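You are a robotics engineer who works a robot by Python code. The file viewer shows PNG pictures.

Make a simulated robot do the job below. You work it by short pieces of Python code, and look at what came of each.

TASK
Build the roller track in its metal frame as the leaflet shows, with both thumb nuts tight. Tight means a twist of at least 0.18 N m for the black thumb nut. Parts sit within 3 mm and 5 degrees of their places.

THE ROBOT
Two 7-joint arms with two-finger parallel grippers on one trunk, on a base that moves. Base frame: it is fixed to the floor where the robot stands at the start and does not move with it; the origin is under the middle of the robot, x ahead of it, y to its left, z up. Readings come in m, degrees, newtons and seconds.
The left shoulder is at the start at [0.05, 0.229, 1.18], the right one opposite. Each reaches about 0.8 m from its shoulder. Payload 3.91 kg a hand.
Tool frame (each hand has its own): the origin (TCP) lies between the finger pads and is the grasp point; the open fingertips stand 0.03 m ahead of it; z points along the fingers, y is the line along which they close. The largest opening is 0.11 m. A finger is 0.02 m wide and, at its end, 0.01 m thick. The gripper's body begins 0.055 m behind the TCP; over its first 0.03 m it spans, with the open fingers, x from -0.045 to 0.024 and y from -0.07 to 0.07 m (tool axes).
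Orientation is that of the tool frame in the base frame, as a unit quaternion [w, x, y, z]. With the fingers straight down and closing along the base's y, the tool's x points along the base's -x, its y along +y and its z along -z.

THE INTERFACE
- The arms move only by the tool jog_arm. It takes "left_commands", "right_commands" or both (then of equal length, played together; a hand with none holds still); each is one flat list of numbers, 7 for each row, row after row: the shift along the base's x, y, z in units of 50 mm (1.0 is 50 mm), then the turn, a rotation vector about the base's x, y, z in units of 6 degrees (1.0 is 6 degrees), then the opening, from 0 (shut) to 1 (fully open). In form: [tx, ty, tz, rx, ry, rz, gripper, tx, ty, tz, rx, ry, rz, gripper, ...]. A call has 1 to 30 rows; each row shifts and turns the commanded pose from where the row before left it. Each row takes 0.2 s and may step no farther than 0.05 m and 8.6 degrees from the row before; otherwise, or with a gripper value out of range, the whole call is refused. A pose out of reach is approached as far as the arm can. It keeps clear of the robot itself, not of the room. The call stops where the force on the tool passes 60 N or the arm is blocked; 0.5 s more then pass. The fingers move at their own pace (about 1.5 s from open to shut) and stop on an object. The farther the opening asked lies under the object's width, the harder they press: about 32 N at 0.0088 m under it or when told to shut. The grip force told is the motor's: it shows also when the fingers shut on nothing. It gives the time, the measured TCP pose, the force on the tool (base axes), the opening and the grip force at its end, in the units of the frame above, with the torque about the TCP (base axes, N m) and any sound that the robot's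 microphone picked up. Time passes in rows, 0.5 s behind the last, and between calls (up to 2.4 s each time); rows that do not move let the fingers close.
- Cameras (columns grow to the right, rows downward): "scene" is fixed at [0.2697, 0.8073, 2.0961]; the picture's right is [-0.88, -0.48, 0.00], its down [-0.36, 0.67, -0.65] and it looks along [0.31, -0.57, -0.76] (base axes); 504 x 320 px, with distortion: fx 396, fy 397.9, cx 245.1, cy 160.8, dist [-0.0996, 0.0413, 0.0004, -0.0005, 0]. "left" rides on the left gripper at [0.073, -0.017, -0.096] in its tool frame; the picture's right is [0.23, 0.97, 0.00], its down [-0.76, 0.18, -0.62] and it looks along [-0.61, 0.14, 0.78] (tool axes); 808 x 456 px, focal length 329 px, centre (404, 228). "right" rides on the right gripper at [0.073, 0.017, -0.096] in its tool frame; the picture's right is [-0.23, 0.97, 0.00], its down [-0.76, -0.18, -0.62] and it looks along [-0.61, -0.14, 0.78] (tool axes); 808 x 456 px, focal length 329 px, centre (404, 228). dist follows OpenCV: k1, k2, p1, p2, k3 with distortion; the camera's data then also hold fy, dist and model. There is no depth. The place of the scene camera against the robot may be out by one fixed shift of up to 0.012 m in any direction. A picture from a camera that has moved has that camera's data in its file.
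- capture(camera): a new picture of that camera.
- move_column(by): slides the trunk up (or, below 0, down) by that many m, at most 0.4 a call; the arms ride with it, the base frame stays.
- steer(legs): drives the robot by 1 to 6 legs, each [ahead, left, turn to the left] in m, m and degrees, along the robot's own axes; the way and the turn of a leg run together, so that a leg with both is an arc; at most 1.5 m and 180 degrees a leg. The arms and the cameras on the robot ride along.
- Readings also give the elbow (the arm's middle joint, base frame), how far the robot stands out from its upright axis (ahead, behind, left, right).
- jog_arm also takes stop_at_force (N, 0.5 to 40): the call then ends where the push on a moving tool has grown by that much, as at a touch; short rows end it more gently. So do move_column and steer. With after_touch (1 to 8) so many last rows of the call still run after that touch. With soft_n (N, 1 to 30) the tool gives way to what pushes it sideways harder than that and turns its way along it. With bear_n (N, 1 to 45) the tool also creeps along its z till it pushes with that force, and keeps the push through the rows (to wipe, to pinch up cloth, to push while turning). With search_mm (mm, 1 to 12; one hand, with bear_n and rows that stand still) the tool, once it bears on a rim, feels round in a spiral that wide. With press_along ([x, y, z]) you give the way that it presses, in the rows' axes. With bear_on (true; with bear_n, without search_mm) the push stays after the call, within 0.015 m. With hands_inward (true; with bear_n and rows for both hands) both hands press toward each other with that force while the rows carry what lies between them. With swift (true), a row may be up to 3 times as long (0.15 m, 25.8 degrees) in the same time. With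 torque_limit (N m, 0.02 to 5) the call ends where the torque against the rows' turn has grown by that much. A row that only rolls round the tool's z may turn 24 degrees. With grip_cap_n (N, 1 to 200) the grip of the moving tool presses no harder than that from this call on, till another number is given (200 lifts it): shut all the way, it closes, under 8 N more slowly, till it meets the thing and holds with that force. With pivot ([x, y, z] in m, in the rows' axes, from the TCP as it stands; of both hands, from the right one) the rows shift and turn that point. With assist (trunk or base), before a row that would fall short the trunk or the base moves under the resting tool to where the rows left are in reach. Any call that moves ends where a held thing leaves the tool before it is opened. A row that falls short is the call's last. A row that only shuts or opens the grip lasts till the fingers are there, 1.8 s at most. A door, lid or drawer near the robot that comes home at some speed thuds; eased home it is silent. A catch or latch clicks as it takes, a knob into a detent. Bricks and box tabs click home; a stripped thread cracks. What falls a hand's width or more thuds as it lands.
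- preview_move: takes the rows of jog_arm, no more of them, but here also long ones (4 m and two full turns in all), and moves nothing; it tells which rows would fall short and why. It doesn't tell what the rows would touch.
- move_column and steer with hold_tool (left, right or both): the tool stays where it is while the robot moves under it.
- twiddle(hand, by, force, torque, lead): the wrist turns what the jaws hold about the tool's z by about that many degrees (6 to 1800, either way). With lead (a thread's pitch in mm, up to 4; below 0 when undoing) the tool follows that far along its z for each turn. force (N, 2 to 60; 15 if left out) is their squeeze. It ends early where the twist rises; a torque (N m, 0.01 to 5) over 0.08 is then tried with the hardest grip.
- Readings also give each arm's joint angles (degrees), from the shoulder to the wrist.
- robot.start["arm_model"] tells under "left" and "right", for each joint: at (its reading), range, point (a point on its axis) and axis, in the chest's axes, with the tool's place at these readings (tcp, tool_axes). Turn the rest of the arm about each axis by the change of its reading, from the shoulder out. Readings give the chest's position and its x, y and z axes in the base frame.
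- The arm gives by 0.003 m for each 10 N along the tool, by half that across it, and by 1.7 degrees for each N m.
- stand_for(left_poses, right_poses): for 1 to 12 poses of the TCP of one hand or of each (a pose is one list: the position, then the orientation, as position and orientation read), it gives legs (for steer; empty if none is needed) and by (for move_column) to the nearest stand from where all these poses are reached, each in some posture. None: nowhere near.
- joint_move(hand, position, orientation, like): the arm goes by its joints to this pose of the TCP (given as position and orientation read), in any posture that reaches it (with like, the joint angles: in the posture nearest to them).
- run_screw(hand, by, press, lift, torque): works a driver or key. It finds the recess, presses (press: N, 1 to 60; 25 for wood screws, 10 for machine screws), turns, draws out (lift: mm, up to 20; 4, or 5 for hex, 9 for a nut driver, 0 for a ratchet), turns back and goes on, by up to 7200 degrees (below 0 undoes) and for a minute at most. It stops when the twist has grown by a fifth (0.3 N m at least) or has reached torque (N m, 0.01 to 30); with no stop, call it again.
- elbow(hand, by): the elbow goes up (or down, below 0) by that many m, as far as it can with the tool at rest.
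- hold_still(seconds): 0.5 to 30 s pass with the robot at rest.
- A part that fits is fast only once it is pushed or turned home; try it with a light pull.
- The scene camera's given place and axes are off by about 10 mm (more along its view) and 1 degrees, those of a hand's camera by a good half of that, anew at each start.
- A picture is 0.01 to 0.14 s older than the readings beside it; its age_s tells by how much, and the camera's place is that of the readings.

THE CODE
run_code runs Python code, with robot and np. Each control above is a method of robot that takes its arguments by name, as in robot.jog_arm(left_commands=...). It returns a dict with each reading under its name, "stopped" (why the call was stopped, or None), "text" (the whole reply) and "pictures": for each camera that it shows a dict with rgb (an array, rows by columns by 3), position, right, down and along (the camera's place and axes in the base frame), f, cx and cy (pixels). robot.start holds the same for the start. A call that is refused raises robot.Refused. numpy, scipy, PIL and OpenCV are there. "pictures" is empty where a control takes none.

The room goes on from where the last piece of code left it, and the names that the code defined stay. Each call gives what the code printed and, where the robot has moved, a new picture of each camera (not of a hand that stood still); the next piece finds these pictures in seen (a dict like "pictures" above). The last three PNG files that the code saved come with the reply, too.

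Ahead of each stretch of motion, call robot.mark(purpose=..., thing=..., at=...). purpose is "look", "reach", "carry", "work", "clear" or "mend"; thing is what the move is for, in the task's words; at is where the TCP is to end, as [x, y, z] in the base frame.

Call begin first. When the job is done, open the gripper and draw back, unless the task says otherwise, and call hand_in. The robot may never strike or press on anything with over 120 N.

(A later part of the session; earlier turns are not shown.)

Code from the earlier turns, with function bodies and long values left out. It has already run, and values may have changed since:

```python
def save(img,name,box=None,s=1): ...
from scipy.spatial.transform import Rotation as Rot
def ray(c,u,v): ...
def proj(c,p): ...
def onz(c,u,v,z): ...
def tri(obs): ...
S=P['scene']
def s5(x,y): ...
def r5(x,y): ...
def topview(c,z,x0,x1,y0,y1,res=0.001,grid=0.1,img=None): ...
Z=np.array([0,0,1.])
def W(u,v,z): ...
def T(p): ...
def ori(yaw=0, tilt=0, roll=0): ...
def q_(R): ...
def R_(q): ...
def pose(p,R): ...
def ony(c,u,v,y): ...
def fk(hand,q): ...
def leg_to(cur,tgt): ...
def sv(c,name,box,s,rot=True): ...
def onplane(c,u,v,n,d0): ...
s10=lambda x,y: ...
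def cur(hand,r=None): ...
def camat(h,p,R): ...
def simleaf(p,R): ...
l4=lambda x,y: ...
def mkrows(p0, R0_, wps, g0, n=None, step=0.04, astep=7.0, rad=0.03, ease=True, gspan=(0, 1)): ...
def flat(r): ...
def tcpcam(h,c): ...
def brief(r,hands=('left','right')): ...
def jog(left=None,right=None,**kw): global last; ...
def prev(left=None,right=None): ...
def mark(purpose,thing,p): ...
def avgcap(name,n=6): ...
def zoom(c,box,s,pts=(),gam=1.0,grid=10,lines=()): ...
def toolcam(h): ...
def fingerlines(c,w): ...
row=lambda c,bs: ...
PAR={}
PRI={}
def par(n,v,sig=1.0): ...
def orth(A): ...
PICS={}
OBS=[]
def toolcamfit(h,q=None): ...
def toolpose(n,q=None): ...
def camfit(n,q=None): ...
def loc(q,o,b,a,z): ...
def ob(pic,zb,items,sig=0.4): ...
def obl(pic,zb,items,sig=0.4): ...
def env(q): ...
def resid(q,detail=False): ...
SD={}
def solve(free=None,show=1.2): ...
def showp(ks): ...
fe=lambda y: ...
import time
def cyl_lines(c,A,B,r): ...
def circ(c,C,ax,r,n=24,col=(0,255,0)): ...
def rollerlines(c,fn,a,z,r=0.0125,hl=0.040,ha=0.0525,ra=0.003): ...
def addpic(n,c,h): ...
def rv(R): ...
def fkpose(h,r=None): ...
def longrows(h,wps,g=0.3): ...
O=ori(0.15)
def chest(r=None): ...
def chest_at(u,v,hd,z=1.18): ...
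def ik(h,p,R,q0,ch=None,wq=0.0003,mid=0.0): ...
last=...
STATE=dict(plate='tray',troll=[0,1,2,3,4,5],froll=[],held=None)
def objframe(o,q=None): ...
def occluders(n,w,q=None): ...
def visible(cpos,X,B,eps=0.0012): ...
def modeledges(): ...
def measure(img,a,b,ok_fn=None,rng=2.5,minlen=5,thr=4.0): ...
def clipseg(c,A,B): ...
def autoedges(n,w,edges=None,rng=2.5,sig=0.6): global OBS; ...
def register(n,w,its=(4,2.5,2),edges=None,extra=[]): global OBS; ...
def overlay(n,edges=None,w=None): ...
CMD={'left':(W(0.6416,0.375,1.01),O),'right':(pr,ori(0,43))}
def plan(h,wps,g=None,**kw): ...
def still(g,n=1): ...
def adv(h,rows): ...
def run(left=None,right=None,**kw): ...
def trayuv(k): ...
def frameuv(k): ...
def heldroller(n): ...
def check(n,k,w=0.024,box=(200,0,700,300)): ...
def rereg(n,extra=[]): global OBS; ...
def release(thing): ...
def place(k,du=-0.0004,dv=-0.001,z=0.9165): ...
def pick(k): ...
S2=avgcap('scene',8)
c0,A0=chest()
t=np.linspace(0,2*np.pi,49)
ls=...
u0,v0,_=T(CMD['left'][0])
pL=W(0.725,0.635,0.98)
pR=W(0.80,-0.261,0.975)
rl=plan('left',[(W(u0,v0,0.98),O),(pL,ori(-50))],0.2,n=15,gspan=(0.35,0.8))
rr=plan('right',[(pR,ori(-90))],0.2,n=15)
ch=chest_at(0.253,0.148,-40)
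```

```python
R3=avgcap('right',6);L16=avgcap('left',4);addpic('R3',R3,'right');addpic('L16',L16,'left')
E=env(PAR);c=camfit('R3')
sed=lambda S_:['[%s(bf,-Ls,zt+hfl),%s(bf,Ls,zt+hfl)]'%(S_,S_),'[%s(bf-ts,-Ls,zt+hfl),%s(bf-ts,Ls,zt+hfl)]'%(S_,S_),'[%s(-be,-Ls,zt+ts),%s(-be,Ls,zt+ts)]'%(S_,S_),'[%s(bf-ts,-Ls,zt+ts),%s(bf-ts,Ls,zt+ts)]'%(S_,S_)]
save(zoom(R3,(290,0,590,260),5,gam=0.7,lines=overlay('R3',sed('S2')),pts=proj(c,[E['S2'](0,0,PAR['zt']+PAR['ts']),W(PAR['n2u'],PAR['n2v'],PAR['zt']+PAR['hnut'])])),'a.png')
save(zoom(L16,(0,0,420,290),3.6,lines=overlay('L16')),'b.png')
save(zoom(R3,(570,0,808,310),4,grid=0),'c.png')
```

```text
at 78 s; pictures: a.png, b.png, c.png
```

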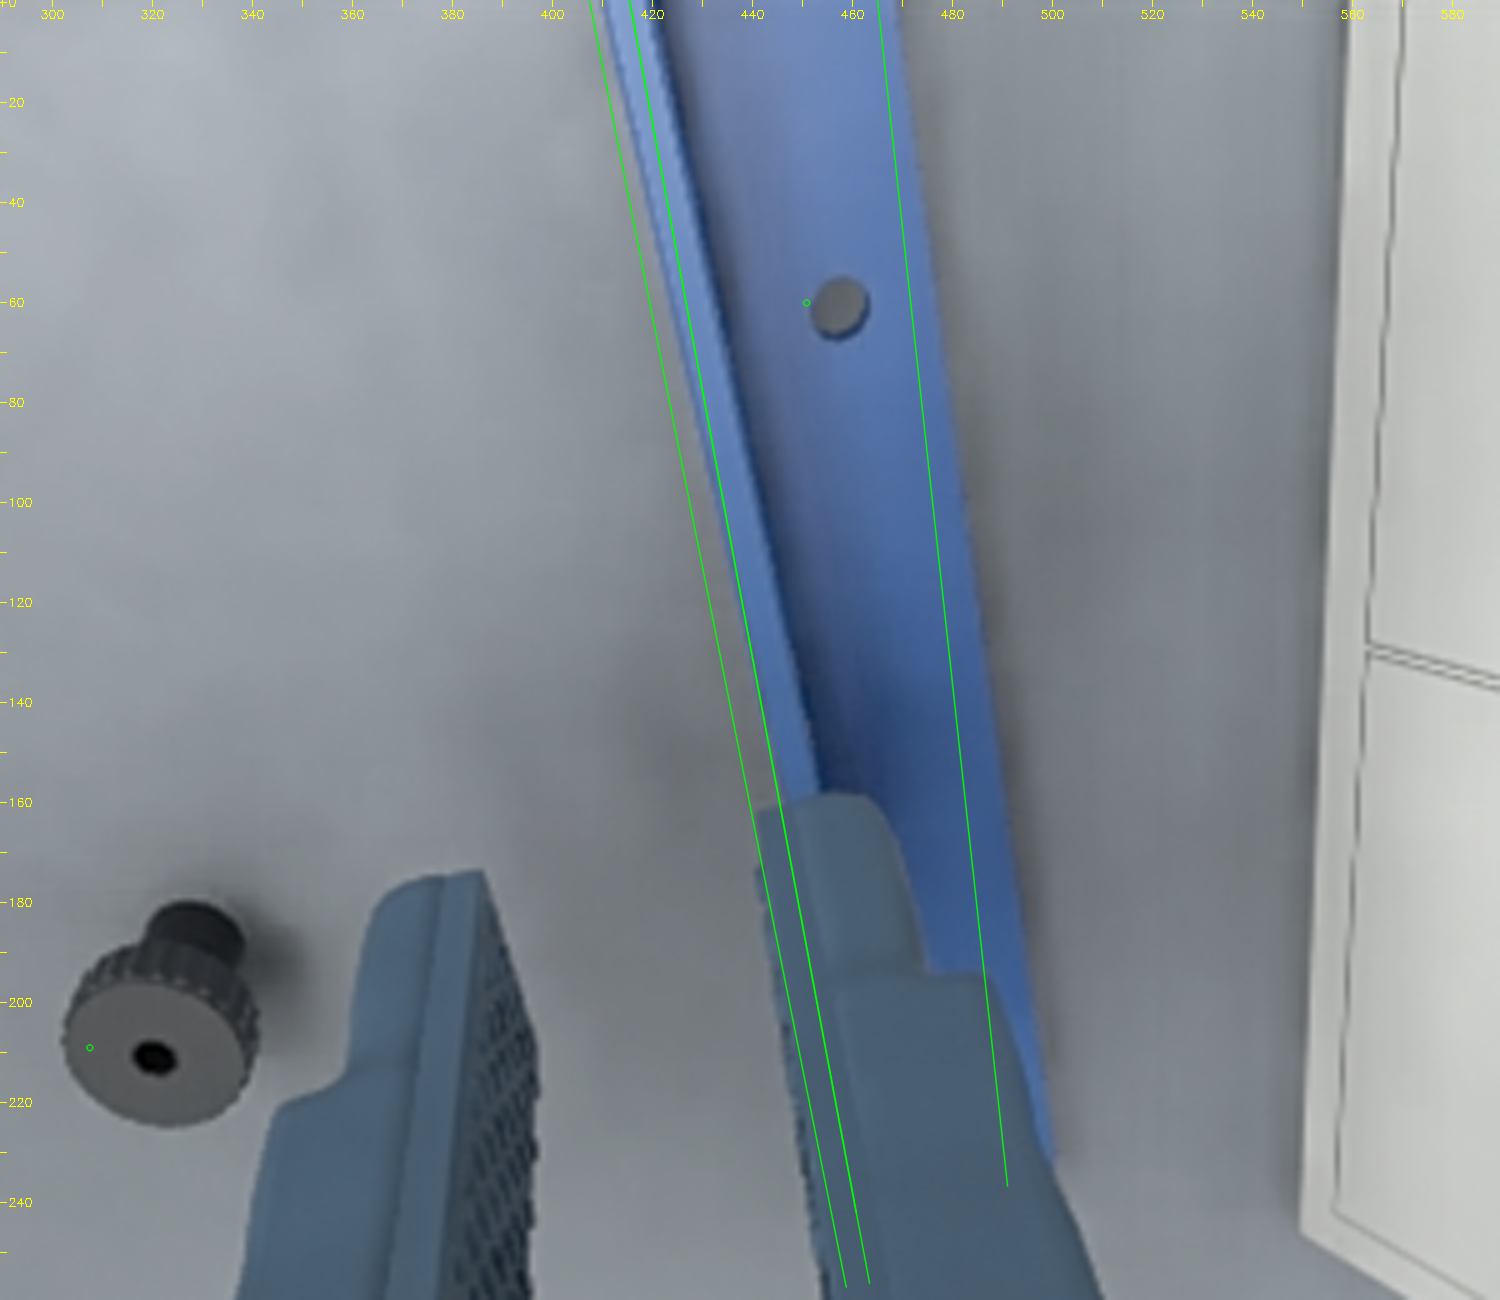

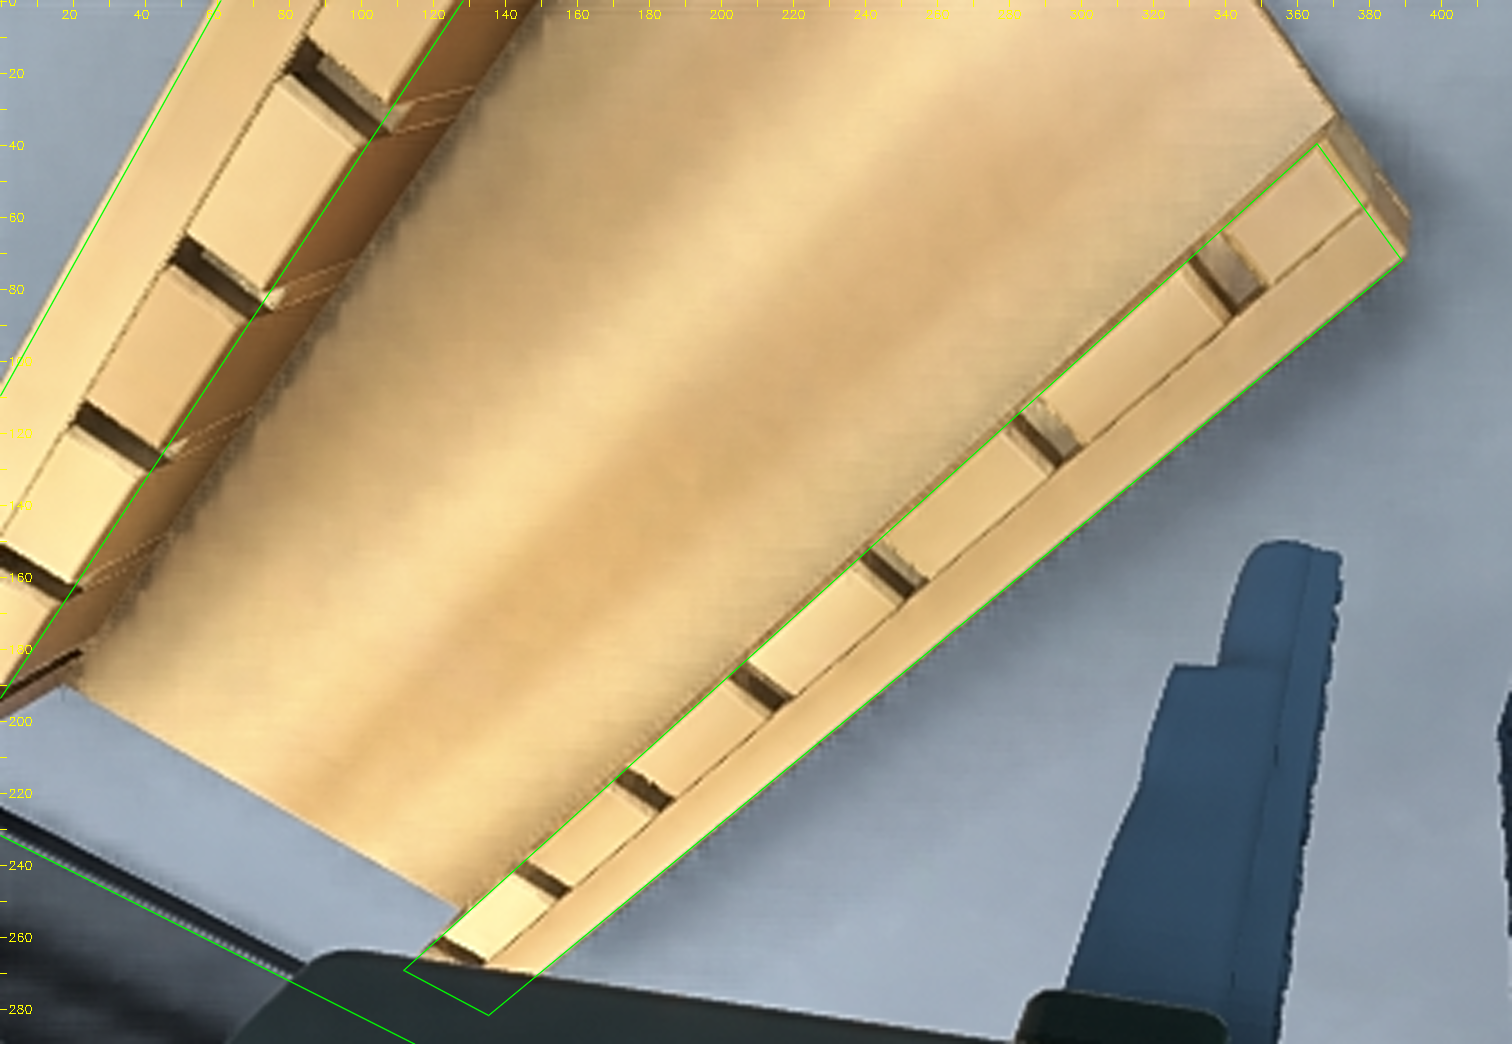

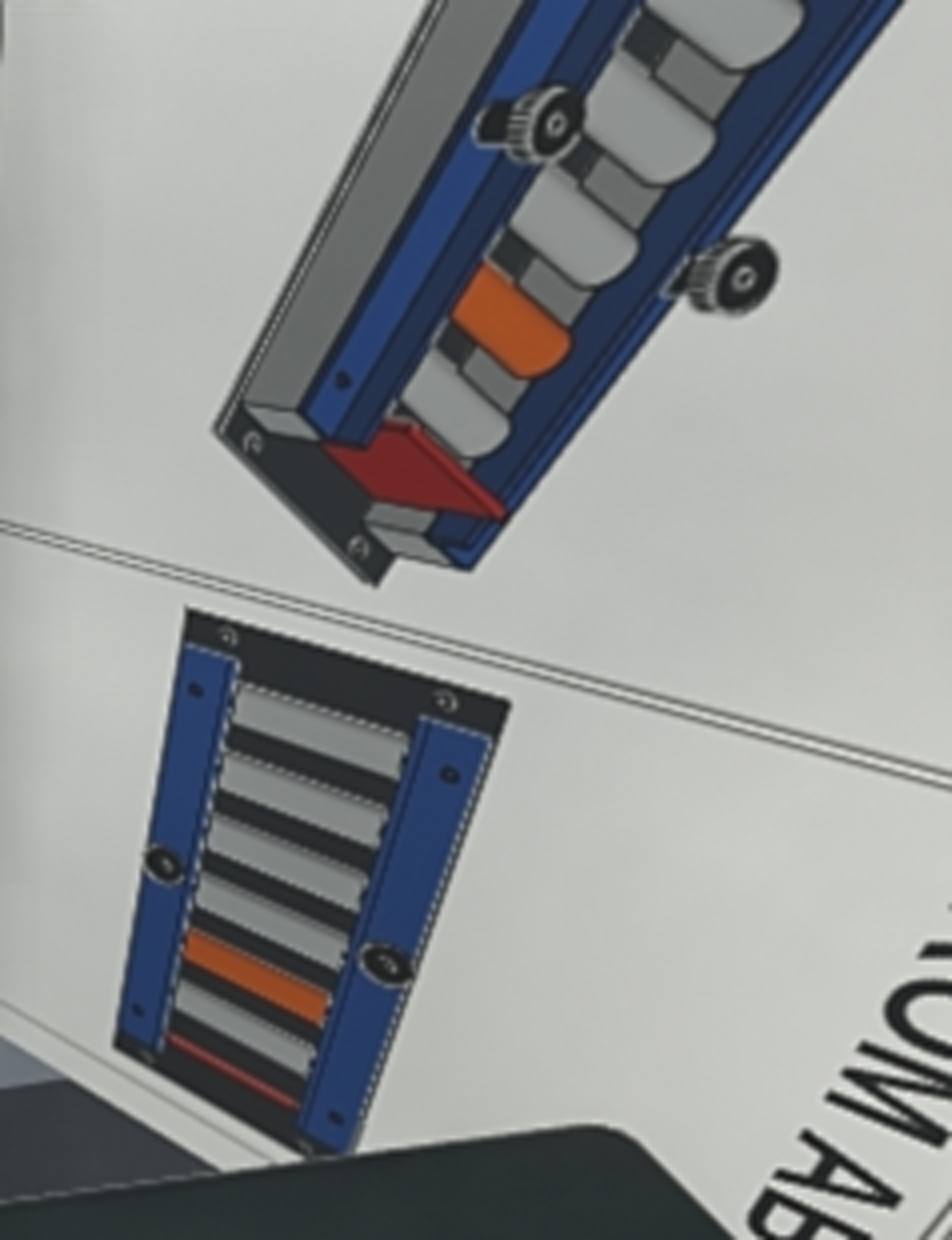

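```python
def resobs(q,obs):
    E=env(q);cams={};out=[]
    for pic,kind,uv,e,sig in obs:
        if pic not in cams: cams[pic]=toolcamfit(pic,q) if pic in('left','right') else (camfit(pic,q) if pic in PICS else None)
        c=cams[pic];val=eval(e,E)
        if kind=='pt': r=proj(c,val)[0]-uv
        elif kind=='ln':
            cs=clipseg(c,np.array(val[0],float),np.array(val[1],float));a,b=proj(c,[cs[0],cs[1]]);d=(b-a)/np.linalg.norm(b-a);r=np.array([d[0]*(uv-a)[1]-d[1]*(uv-a)[0]])
        else: r=np.atleast_1d(val)
        out.append(r/sig)
    return out
def gsolve(free=None,pics=None,its=5,show=1.6,quiet=False):
    obs=[o for o in OBS if pics is None or o[0] in pics];ks=list(free or PAR)
    r0=resobs(PAR,obs);own=np.concatenate([[o[0]]*len(r) for o,r in zip(obs,r0)])
    loc_={};glob=[]
    for k in ks:
        if '_' in k and k.rsplit('_',1)[0] in PICS: loc_.setdefault(k.rsplit('_',1)[1],[]).append(k)
        else: glob.append(k)
    for it in range(its):
        r=np.concatenate(resobs(PAR,obs));J=np.zeros((len(r),len(ks)));h=1e-6
        for k in glob:
            q=dict(PAR);q[k]+=h;J[:,ks.index(k)]=(np.concatenate(resobs(q,obs))-r)/h
        for g in loc_.values():
            q=dict(PAR)
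            for k in g: q[k]+=h
            d=(np.concatenate(resobs(q,obs))-r)/h
            for k in g: J[:,ks.index(k)]=d*(own==k.rsplit('_',1)[0])
        w=1/np.sqrt(1+(r/2)**2);ps_=np.array([PRI[k][1] for k in ks]);pr_=np.array([PAR[k]-PRI[k][0] for k in ks])
        Hm=J.T@(J*w[:,None])+np.diag(1/ps_**2);dx=-np.linalg.solve(Hm,J.T@(w*r)+pr_/ps_**2)
        for k,d in zip(ks,dx): PAR[k]+=float(d)
        if np.abs(dx).max()<2e-5: break
    SD.update(zip(ks,np.sqrt(np.diag(np.linalg.inv(Hm)))))
    rs=resobs(PAR,obs)
    if not quiet:
        print('rms px',np.sqrt(np.mean(np.concatenate([r*o[4] for r,o in zip(rs,obs)])**2)).round(3))
        for o,r in zip(obs,rs):
            if np.abs(r*o[4]).max()>show: print('  ',o[0],o[3].co_filename,(r*o[4]).round(1))
par('tf',0.004,0.002);par('lbu',0.886,0.05);par('lbv',-0.39,0.05)
e2=['[S2(bf,-Ls,zt+hfl),S2(bf,Ls,zt+hfl)]','[S2(bf-tf,-Ls,zt+hfl),S2(bf-tf,Ls,zt+hfl)]','[S2(-be,-Ls,zt+ts),S2(-be,Ls,zt+ts)]']
ob('R3',(290,0,5),[((840,309),'S2(0,0,zt+ts)'),((154,1058),'W(n2u,n2v,zt+hnut)')],0.4)
ob('R3',(290,0,5),[((1056,1165),'S2(-be,-Ls,zt+ts)')],1.0)
obl('R3',(290,0,5),[((604,3),e2[0]),((788,795),e2[0]),((649,3),e2[1]),((819,790),e2[1]),((897,3),e2[2]),((1030,980),e2[2])],0.5)
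ob('right',(290,0,5),[((484,871),'(fx,-0.0108-fd,fz)'),((756,812),'(fx,0.0108+fd,fz)')],0.6)
ob('L16',(0,0,3.6),[((1404,260),'Tr(Wt,Lt,ztr)'),((1321,141),'Tr(Wti,Lt,ztr)')],0.6)
ps=autoedges('L16',0.022,[e for e in modeledges() if 'Tr' in e],3)
# drop doubtful picks; the notch corners picked inside the chamfer get less weight
OBS[:]=[o for o in OBS if not (o[0]=='R1' and o[3].co_filename in('S2(-be,Ls,zt+ts)','S2(bf,Ls,zt)'))]
OBS[:]=[(o[0],o[1],o[2],o[3],1.2) if 'hn' in o[3].co_filename and o[1]=='pt' and o[0] in('L2','L10') else o for o in OBS]
t0=time.time();gsolve();print(time.time()-t0)
showp([k for k in PAR if '_' not in k])
print({n:[round(PAR[n+'_'+a+k]*1000,1) for a in 'tr' for k in 'xyz'] for n in PICS})
p,M=toolpose('R3');print(T(p),rv(Rot.from_matrix(M)),T(CMD['right'][0]))
```

```text
rms px 0.522
   L2 F(Wo,Lr,zp) [-0.1 -2.8]
   L2 F(Wi,a0+4*pn+hn,zr) [-1.9 -0. ]
   L2 F(Wi,a0+3*pn+hn,zr) [-1.7  0. ]
   L2 F(Wi,a0+2*pn+hn,zr) [-2.3  0.2]
   L1 F(Wo,Lr,zp) [-0.2 -1.6]
   L3 [F(-Wp,Lp,zp),F(Wp,Lp,zp)]  [-1.6]
   L10 F(-Wi,a0+hn,zr) [-2.8 -1.3]
   L10 F(-Wi,a0+2*pn-hn,zr) [ 2.5 -0.1]
   L10 F(-Wi,a0+2*pn+hn,zr) [-3.1 -1.9]
   L10 F(-Wi,a0+3*pn+hn,zr) [-2.5 -1.5]
   R3 S2(-be,-Ls,zt+ts) [0.6 3.3]
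20.95880389213562
Ltx=-0.98(0.27), Lrx=-9.16(0.61), Lty=2.73(0.12), Lry=-4.24(1.16), Ltz=0.86(0.81), Lrz=-1.80(0.77), Rtx=2.49(0.29), Rrx=11.87(0.77), Rty=-3.88(0.14), Rry=-1.98(1.31), Rtz=1.69(0.80), Rrz=5.70(1.05), zt=851.46(0.92), fu=642.89(0.31), fv=133.59(0.22), fy=3.22(0.76), Lp=164.73(0.17), Wp=73.53(0.13), zp=856.01(0.86), Lr=144.50(0.14), Wo=71.49(0.10), Wi=42.13(0.06), zr=894.97(0.84), a0=-89.99(0.17), pn=41.97(0.05), hn=4.79(0.08), zn=888.13(0.85), asl=-127.87(0.28), hs=3.89(0.24), Lpin=120.10(0.19), Bp=60.70(0.11), zpin=902.97(0.91), zstud=914.52(0.87), Lsc=156.36(0.23), Bsc=49.83(0.20), zsc=857.45(0.91), tu=642.06(0.33), tv=503.53(0.25), ty=3.47(0.86), Lt=144.66(0.17), Wt=61.81(0.11), Wti=42.07(0.09), ztr=877.60(0.85), pu=642.47(0.32), pv=375.59(0.26), py=2.43(2.09), ptl=-2.65(4.36), ph=2.75(0.06), zpt=929.40(0.87), Lpt=38.68(0.11), zps=892.87(0.89), Lps=51.44(0.16), s1u=988.70(1.25), s1v=244.89(0.71), s1y=-3.23(5.99), s2u=832.54(0.58), s2v=-236.60(0.54), s2y=44.37(2.89), Ls=145.26(0.55), bf=18.67(0.30), be=11.34(0.31), hfl=20.24(0.69), ts=3.33(0.55), n1u=757.06(1.14), n1v=-20.48(0.67), n2u=722.12(0.62), n2v=-304.33(0.83), hnut=30.12(1.09), fx=9.58(0.09), ftap=0.07(0.26), bx=23.13(0.34), bz=-64.91(0.82), by1=25.33(0.16), by2=46.23(0.28), fz=29.37(0.82), fd=1.06(0.14), Wn=53.50(3.00), zax=877.50(3.00), rr=12.50(0.50), zfx=896.00(3.00), tf=4.21(0.27), lbu=886.00(50.00), lbv=-390.00(50.00)
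{'R0': [0.3, 0.3, 0.2, 0.4, -1.7, 0.7], 'R1': [-0.6, 0.7, 0.1, 0.3, 0.1, -0.5], 'R2': [-0.1, 0.2, -0.2, -0.0, 1.1, 0.3], 'L1': [0.4, -0.8, 0.3, -0.9, -0.8, -0.6], 'L2': [-0.2, 0.6, -0.1, 2.7, 1.4, -1.7], 'L3': [-0.3, -0.8, 0.2, -1.7, 0.1, 0.7], 'L4': [0.0, -0.5, -1.3, -0.9, 0.4, 1.3], 'L5': [-0.4, -0.1, 0.7, 0.7, 0.1, 0.6], 'L6': [0.8, -0.0, 0.3, 0.2, -0.7, 0.1], 'L7': [-0.9, 0.3, -0.1, -0.0, 0.4, -0.6], 'L8': [1.0, 0.3, 0.4, 0.1, -0.1, -1.0], 'L9': [0.3, 0.5, 0.3, 1.4, 0.1, 0.4], 'L10': [-0.1, -1.0, 0.2, 1.4, -1.0, 0.4], 'L11': [-1.1, -0.0, -0.7, -1.9, 0.5, -0.3], 'R3': [0.4, -0.1, 0.3, -1.0, -0.6, -0.6], 'L16': [0.3, 0.4, -0.5, 0.5, -0.9, -0.2]}
[ 0.801  -0.2605  0.9768] [ -0.     0.05 -90.19] [ 0.8   -0.261  0.975]
at 78 s; pictures: none, as the robot has not moved
```

```python
PAR['zax']=0.8735;PRI['zax']=(0.8735,0.003);PAR['zfx']=0.8906;PRI['zfx']=(0.8906,0.003)
E=env(PAR)
g=E['S2'](PAR['bf']-PAR['tf']/2,-0.027,0.888);print(T(g))
p=g-W(0.0006,0.0008,0.001);Rg=ori(-90+np.degrees(PAR['s2y'])+0.2)
mark('reach','blue guide strip',p)
r=run(right=np.vstack([plan('right',[(p+W(0,0,0.035),Rg),(p,Rg)],step=0.025),still(0.0)]))
```

```text
[ 0.8172 -0.2643  0.888 ]
t 80.7 stopped: None
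right uvz [ 0.8153 -0.2671  0.887 ] rotvec(table) [ -0.1   0.4 -87.4] F [-0.3 -0.2 -0.4] M [ 0.03 -0.04  0.03] w 0.0044 g 31.9 q [75.3, 43.2, -81.9, 49.6, -96.6, 81.7, -86.4]
["right joints allow a turn about the tool's z of: [260.0, -80.0]"]
right read-cmd mm [-1.3 -2.   0. ]
at 81 s; pictures: scene, right
```

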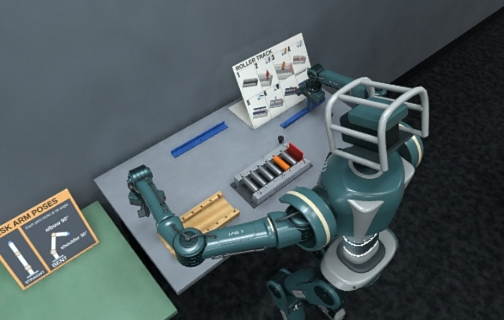

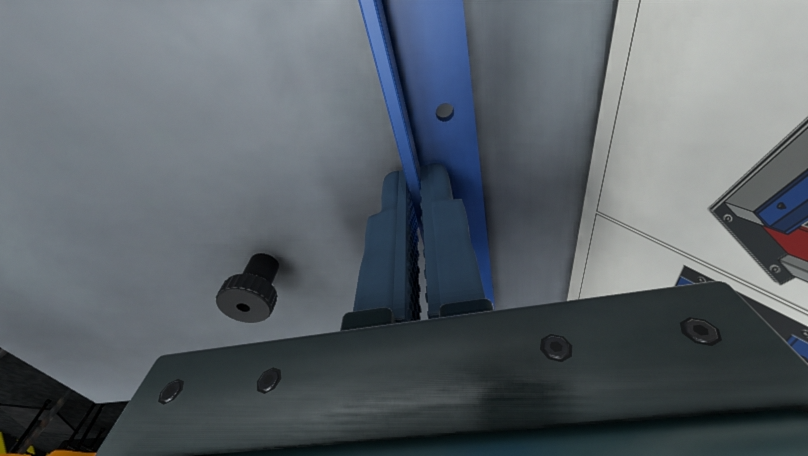

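```python
R4=avgcap('right',6);addpic('R4',R4,'right')
save(zoom(R4,(340,0,520,320),4.5,gam=0.7),'a.png')
save(np.hstack([zoom(R4,(425,92,465,132),16,gam=0.7),zoom(R4,(207,247,287,327),8,gam=0.5)]),'b.png')
```

```text
at 81 s; pictures: a.png, b.png
```

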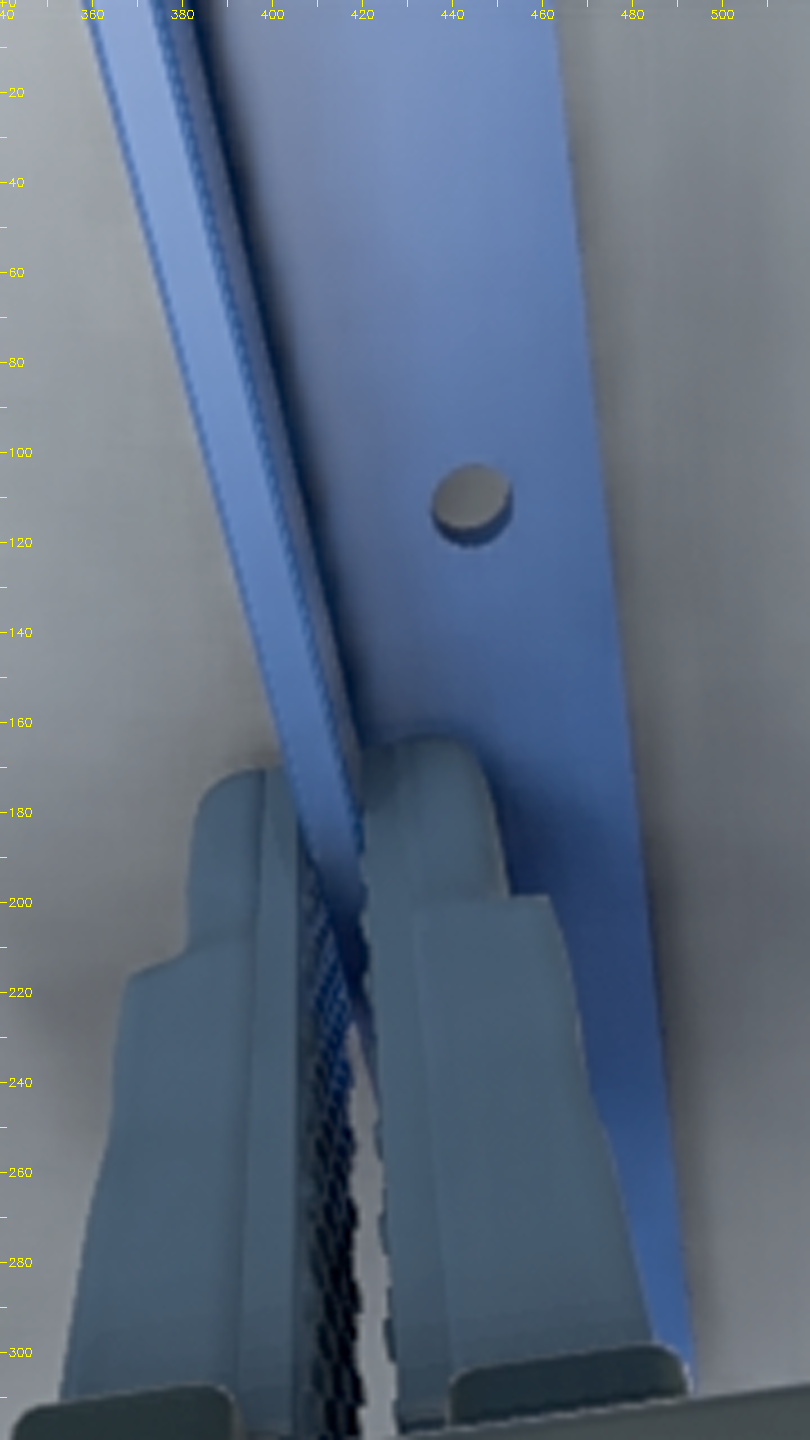

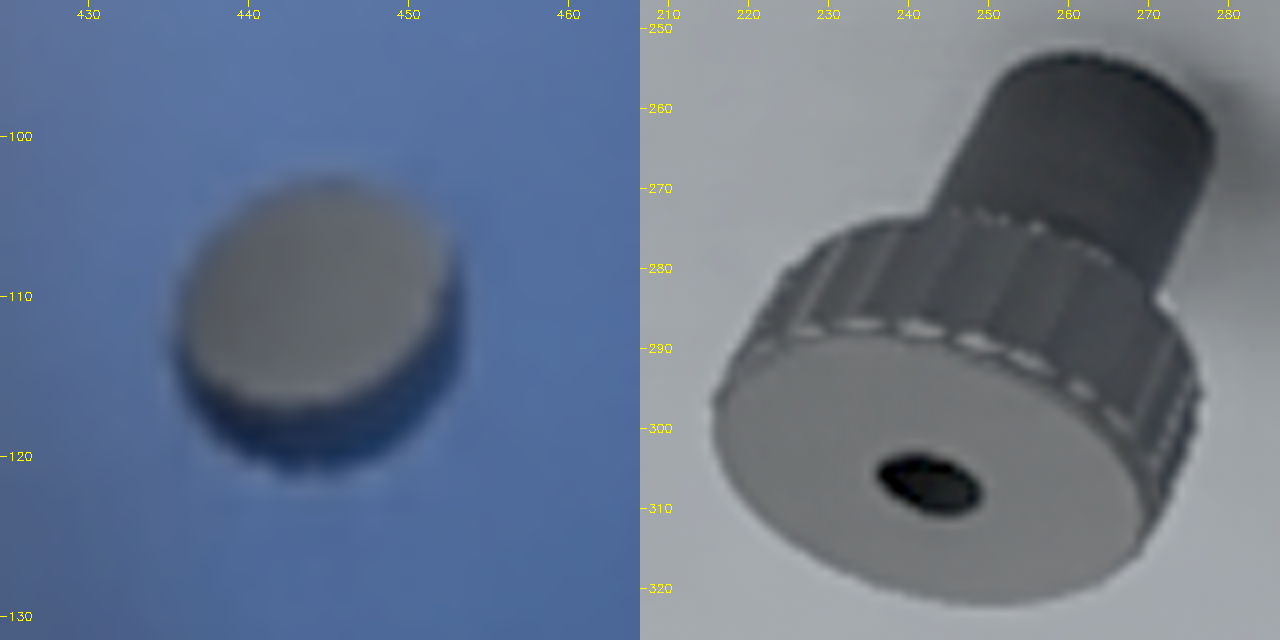

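```python
_env0=env
def env(q):
    E=_env0(q)
    def Hh(o,sg,b,a,z):
        return np.array([q[o+'x'],q[o+'y'],q[o+'z']])+Rot.from_rotvec([q[o+'a'],q[o+'b'],q[o+'c']]).apply([a,sg*b,-z])
    E['H2']=lambda b,a,z:Hh('h2',-1,b,a,z);E['H1']=lambda b,a,z:Hh('h1',1,b,a,z)
    return E
par('h2x',0.028,0.01);par('h2y',0.0166,0.003);par('h2z',0.036,0.002);par('h2a',0,0.01);par('h2b',0,0.004);par('h2c',0,0.02)
def hed(H): return ['[%s(bf,-Ls,hfl),%s(bf,0.08,hfl)]'%(H,H),'[%s(bf-tf,-Ls,hfl),%s(bf-tf,0.08,hfl)]'%(H,H),'[%s(-be,-Ls,ts),%s(-be,0.08,ts)]'%(H,H)]
h=hed('H2')
ob('right',(425,92,16),[((318,324),'H2(0,0,ts)')],0.3)
obl('right',(340,0,4.5),[((88,3),h[0]),((280,765),h[0]),((158,3),h[1]),((350,770),h[1]),((553,3),h[2]),((693,1370),h[2])],0.5)
ob('R4',(207,247,8),[((289,486),'W(n2u,n2v,zt+hnut)')],0.4)
# hole lies on the table's level, flange centred between the pads
OBS.append(('R4','eq',None,compile("TP('R4',H2(0,0,0))[2]-zt",'holez','eval'),0.0003))
OBS.append(('x','eq',None,compile("H2(bf-tf/2,-0.027,0.013)[1]",'centred','eval'),0.0003))
_env1=env
def env(q):
    E=_env1(q)
    def TP(n,x):
        p,M=toolpose(n,q);return p+M@np.array(x)
    E['TP']=TP;return E
ks=['h2'+k for k in 'xyzabc']+['bf','be','hfl','tf','ts','n2u','n2v','hnut']+['R4_'+a+k for a in 'tr' for k in 'xyz']
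gsolve(ks,pics=('right','R4','R3','R2','R1','R0','x'));showp(ks)
tc=toolcamfit('right');n_=np.array([0,0,1.])
pts=[onplane(tc,425+X/16-0.5,92+Y/16-0.5,n_,PAR['h2z']-PAR['ts']) for X,Y in [(172,335),(466,305),(325,172),(310,478)]]
print('hole dia',np.linalg.norm(pts[0]-pts[1]),np.linalg.norm(pts[2]-pts[3]))
c=camfit('R4');top=PAR['zt']+PAR['hnut']
pts=[onz(c,207+(X-640)/8-0.5,247+Y/8-0.5,top) for X,Y in [(712,405),(1150,520),(990,607),(880,332)]];print('nut r',[np.linalg.norm(p_-W(PAR['n2u'],PAR['n2v'],top)).round(4) for p_ in pts])
C=W(PAR['n2u'],PAR['n2v'],0)
ls=circ(c,C+Z*top,Z,0.013)+circ(c,C+Z*(top-0.010),Z,0.013)+circ(c,C+Z*PAR['zt'],Z,0.0075)
save(zoom(R4,(207,247,287,327),10,gam=0.5,lines=ls),'a.png')
```

```text
rms px 0.474
   R3 S2(-be,-Ls,zt+ts) [0.4 3.4]
   right [H2(bf,-Ls,hfl),H2(bf,0.08,hfl)] [-1.8]
h2x=28.46(0.24), h2y=16.64(0.11), h2z=36.72(0.49), h2a=-1.32(8.28), h2b=0.00(3.90), h2c=3.39(1.78), bf=18.79(0.13), be=11.21(0.14), hfl=20.32(0.49), tf=4.44(0.15), ts=3.34(0.29), n2u=722.09(0.36), n2v=-304.30(0.45), hnut=30.10(0.57), R4_tx=0.05(0.50), R4_ty=-0.19(0.37), R4_tz=-0.03(0.41), R4_rx=-0.04(2.00), R4_ry=0.10(1.93), R4_rz=0.22(1.93)
hole dia 0.007089777209952791 0.007416954348947402
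nut r [np.float64(0.0131), np.float64(0.0132), np.float64(0.0124), np.float64(0.0144)]
at 81 s; pictures: a.png
```

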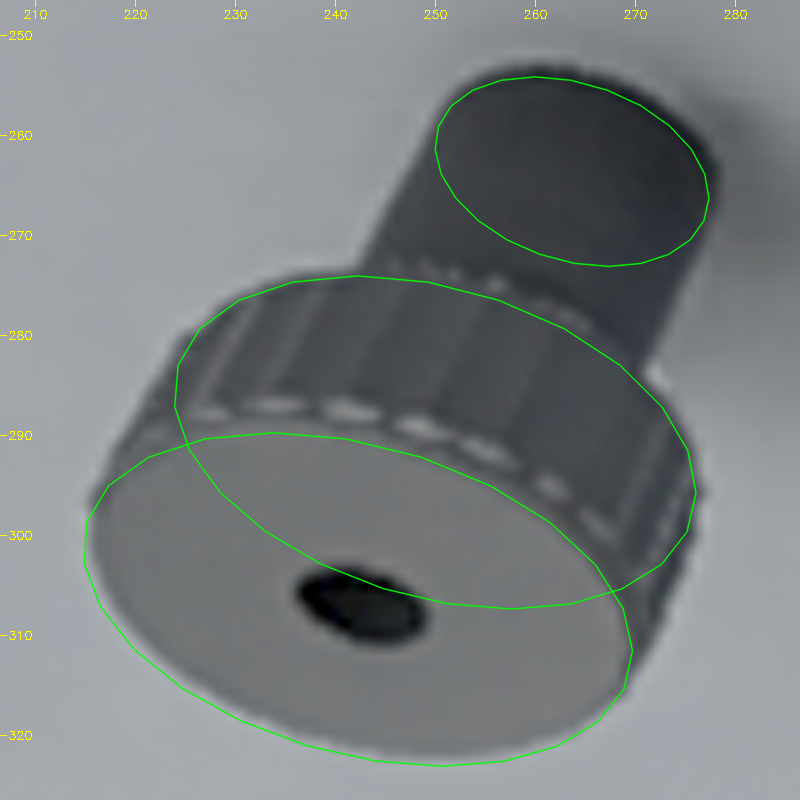

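```python
E=env(PAR)
def stripgoal(o,sgn,zb):
    Rt=ori(-90+np.degrees(PAR['fy']+PAR[o+'c']))
    return E['F'](sgn*PAR['Bp'],0,zb)-Rt.apply([PAR[o+'x'],PAR[o+'y'],PAR[o+'z']]),Rt
p,Rt=stripgoal('h2',1,PAR['zstud']+0.005);print(T(p),rv(Rt))
Rc=Rot.from_euler('z',0.1,degrees=True)*Rt
u0,v0,_=T(CMD['right'][0]);u,v,z=T(p)
rr=plan('right',[(W(u0,v0,0.975),CMD['right'][1]),(W(u,v,0.98),Rc),(p,Rc)],step=0.035,rad=0.04)
prev(right=rr)
mark('carry','blue guide strip',p)
r=run(right=rr)
```

```text
[0.6871 0.1052 0.9562] [  0.     0.   -89.62]
every row is in reach
t 84.5 stopped: None
right uvz [0.6861 0.1062 0.9569] rotvec(table) [ -0.    0.3 -89.6] F [-0.8 -1.  -1.7] M [-0.03 -0.    0.01] w 0.0041 g 32.2 q [80.7, 21.6, -84.8, 94.9, -98.2, 92.3, -17.7]
["right joints allow a turn about the tool's z of: [190.0, -150.0]"]
right read-cmd mm [-1.   1.   0.7]
at 85 s; pictures: scene, right
```

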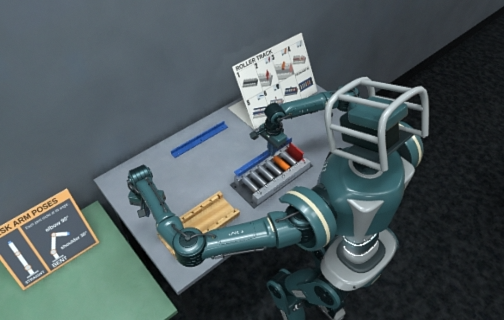

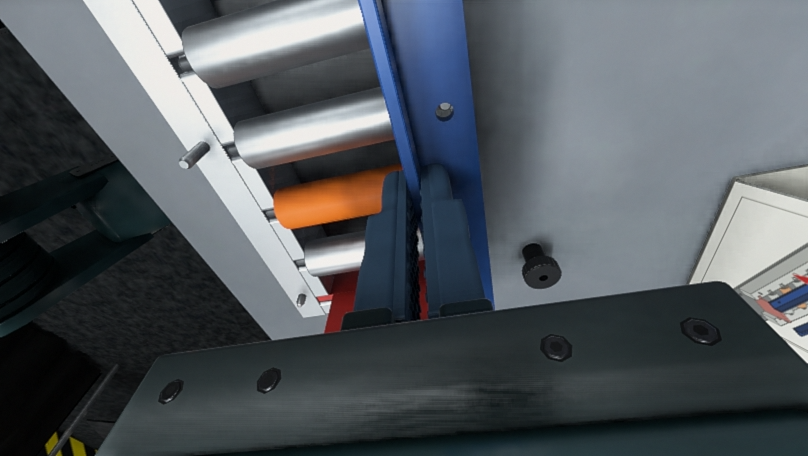

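```python
R5=avgcap('right',6);addpic('R5',R5,'right')
E=env(PAR);c=camfit('R5')
ls=overlay('R5')
ls+=circ(c,E['F'](PAR['Bp'],0,PAR['zstud']),Z,0.0022,col=(255,0,0))+circ(c,E['F'](-PAR['Bp'],0,PAR['zstud']),Z,0.0022,col=(255,0,0))
save(zoom(R5,(60,0,400,345),4.2,lines=ls),'a.png')
save(np.hstack([zoom(R5,(425,92,465,132),16,gam=0.7,lines=ls),zoom(R5,(502,225,582,305),8,gam=0.5)]),'b.png')
print(np.abs(R5['rgb'][0:160,360:480].astype(int)-R4['rgb'][0:160,360:480]).mean())
save(zoom(R5,(340,0,520,320),4.5,gam=0.7),'c.png')
```

```text
18.902586805555554
at 85 s; pictures: a.png, b.png, c.png
```

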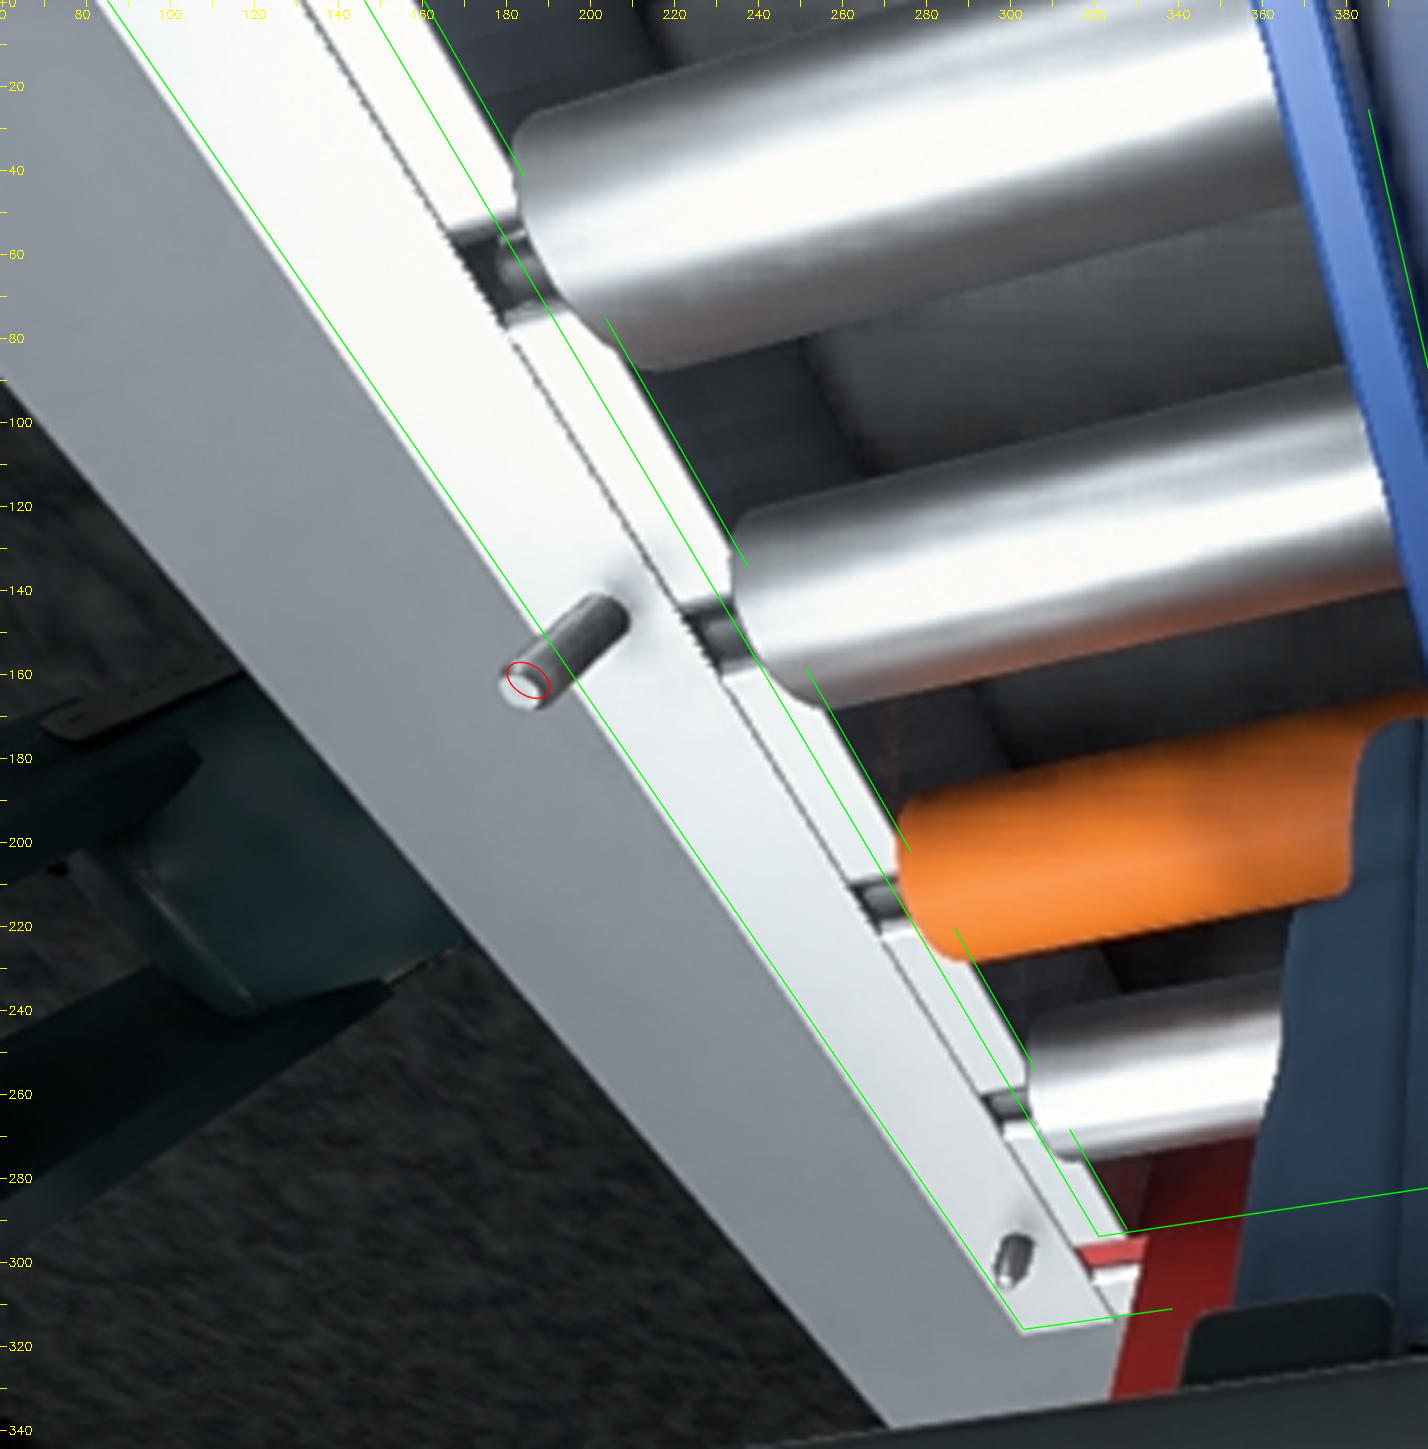

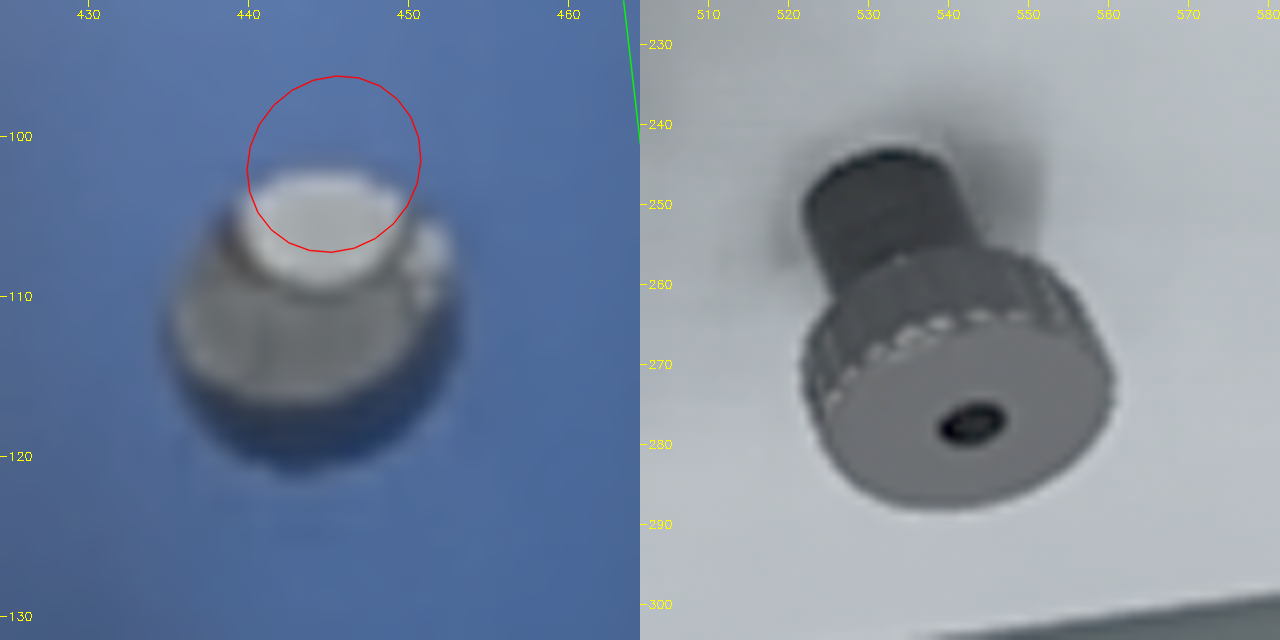

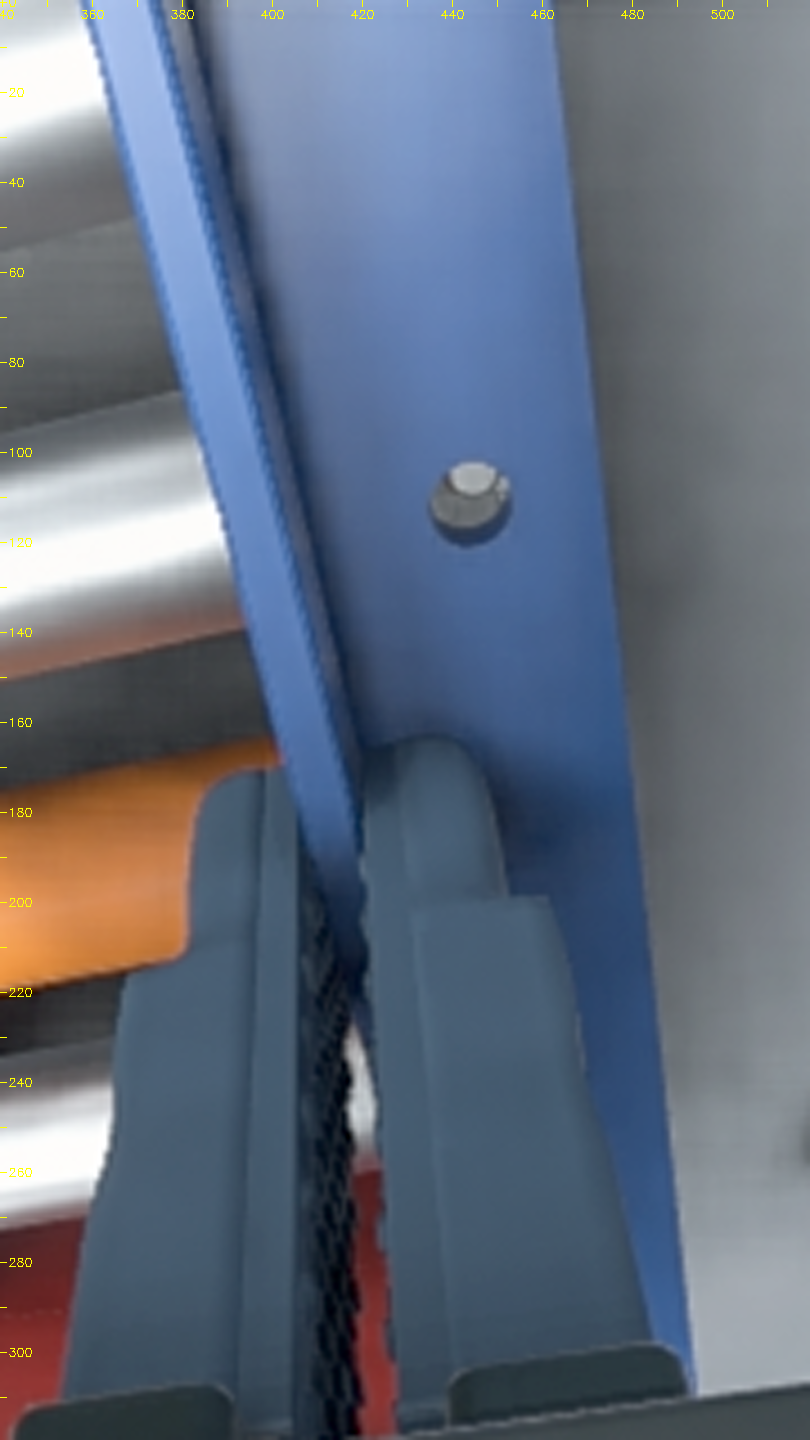

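```python
ob('R5',(60,0,4.2),[((520,691),'F(-Bp,0,zstud)'),((606,613),'F(-Bp,0,zr)'),((1006,1283),'F(-Bp,-Lpin,zpin)'),((1023,1336),'F(-Wo,-Lr,zr)')],0.6)
ob('R5',(425,92,16),[((324,201),'F(Bp,0,zstud)')],0.4)
ob('R5',(502,225,8),[((332,424),'W(n1u,n1v,zt+hnut)')],0.4)
STATE['held']=[([-0.12,-0.003,0.015],[0.18,0.029,0.038])]
eds=[e for e in modeledges() if e.startswith('[F(-Wo') or (e.startswith('[F(-Wi,a'))]
ps=autoedges('R5',0.004,eds,3.5);print(len(ps))
gsolve(['n1u','n1v']+['R5_'+a+k for a in 'tr' for k in 'xyz'],pics=('R5','R0','R1'),show=1.0);showp('n1u n1v')
def holes(n,H,sgn):
    E=env(PAR);p,M=toolpose(n);print('tool',T(p),rv(Rot.from_matrix(M)));out=[]
    for a in (-PAR['Lpin'],0,PAR['Lpin']):
        d=T(p+M@E[H](0,a,0)-E['F'](sgn*PAR['Bp'],a,PAR['zr']))*1000;out.append(d);print(round(a,3),d.round(2))
    return np.array(out)
hh=holes('R5','H2',1)
```

```text
8
rms px 0.402
   R1 F(Bp,0,zstud) [1.3 0.7]
   R1 F(Wo,Lr,zr) [-1.  -0.3]
   R1 F(-Wi,a0+3*pn+hn,zr) [-0.1 -1. ]
   R1 F(-Wi,a0+4*pn+hn,zr) [-0.1 -1. ]
   R1 F(-Wi,a0+5*pn-hn,zr) [-1.1  0.4]
   R1 F(-Wi,a0+5*pn+hn,zr) [-0.4 -1.1]
n1u=756.88(0.36), n1v=-19.83(0.45)
tool [0.6864 0.105  0.9561] [ -0.01   0.2  -89.53]
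-0.12 [-0.71 -0.16 24.14]
0 [-0.9  -0.16 24.39]
0.12 [-1.08 -0.16 24.64]
at 85 s; pictures: none, as the robot has not moved
```

```python
p0,Rc=CMD['right'];p1=p0+W(0.0009,0.00015,-0.002);R1_=Rot.from_euler('z',-0.08,degrees=True)*Rc;p2=p1+W(0,0,-0.0225)
mark('carry','blue guide strip',p2)
rows=np.vstack([mkrows(p0,Rc,[(p1,R1_)],(0,0),n=1),mkrows(p1,R1_,[(p2,R1_)],(0,0),n=7,ease=False)])
r=run(right=rows,stop_at_force=9)
```

```text
t 86.4 stopped: None
right uvz [0.6888 0.1057 0.9329] rotvec(table) [  0.1   0.3 -89.6] F [ 0.3  0.  -0.9] M [-0.04  0.01 -0.04] w 0.0041 g 31.5 q [78.5, 21.3, -86.3, 93.8, -100.4, 90.0, -18.3]
["right joints allow a turn about the tool's z of: [200.0, -150.0]"]
right read-cmd mm [0.8 0.3 1.2]
at 86 s; pictures: scene, right
```

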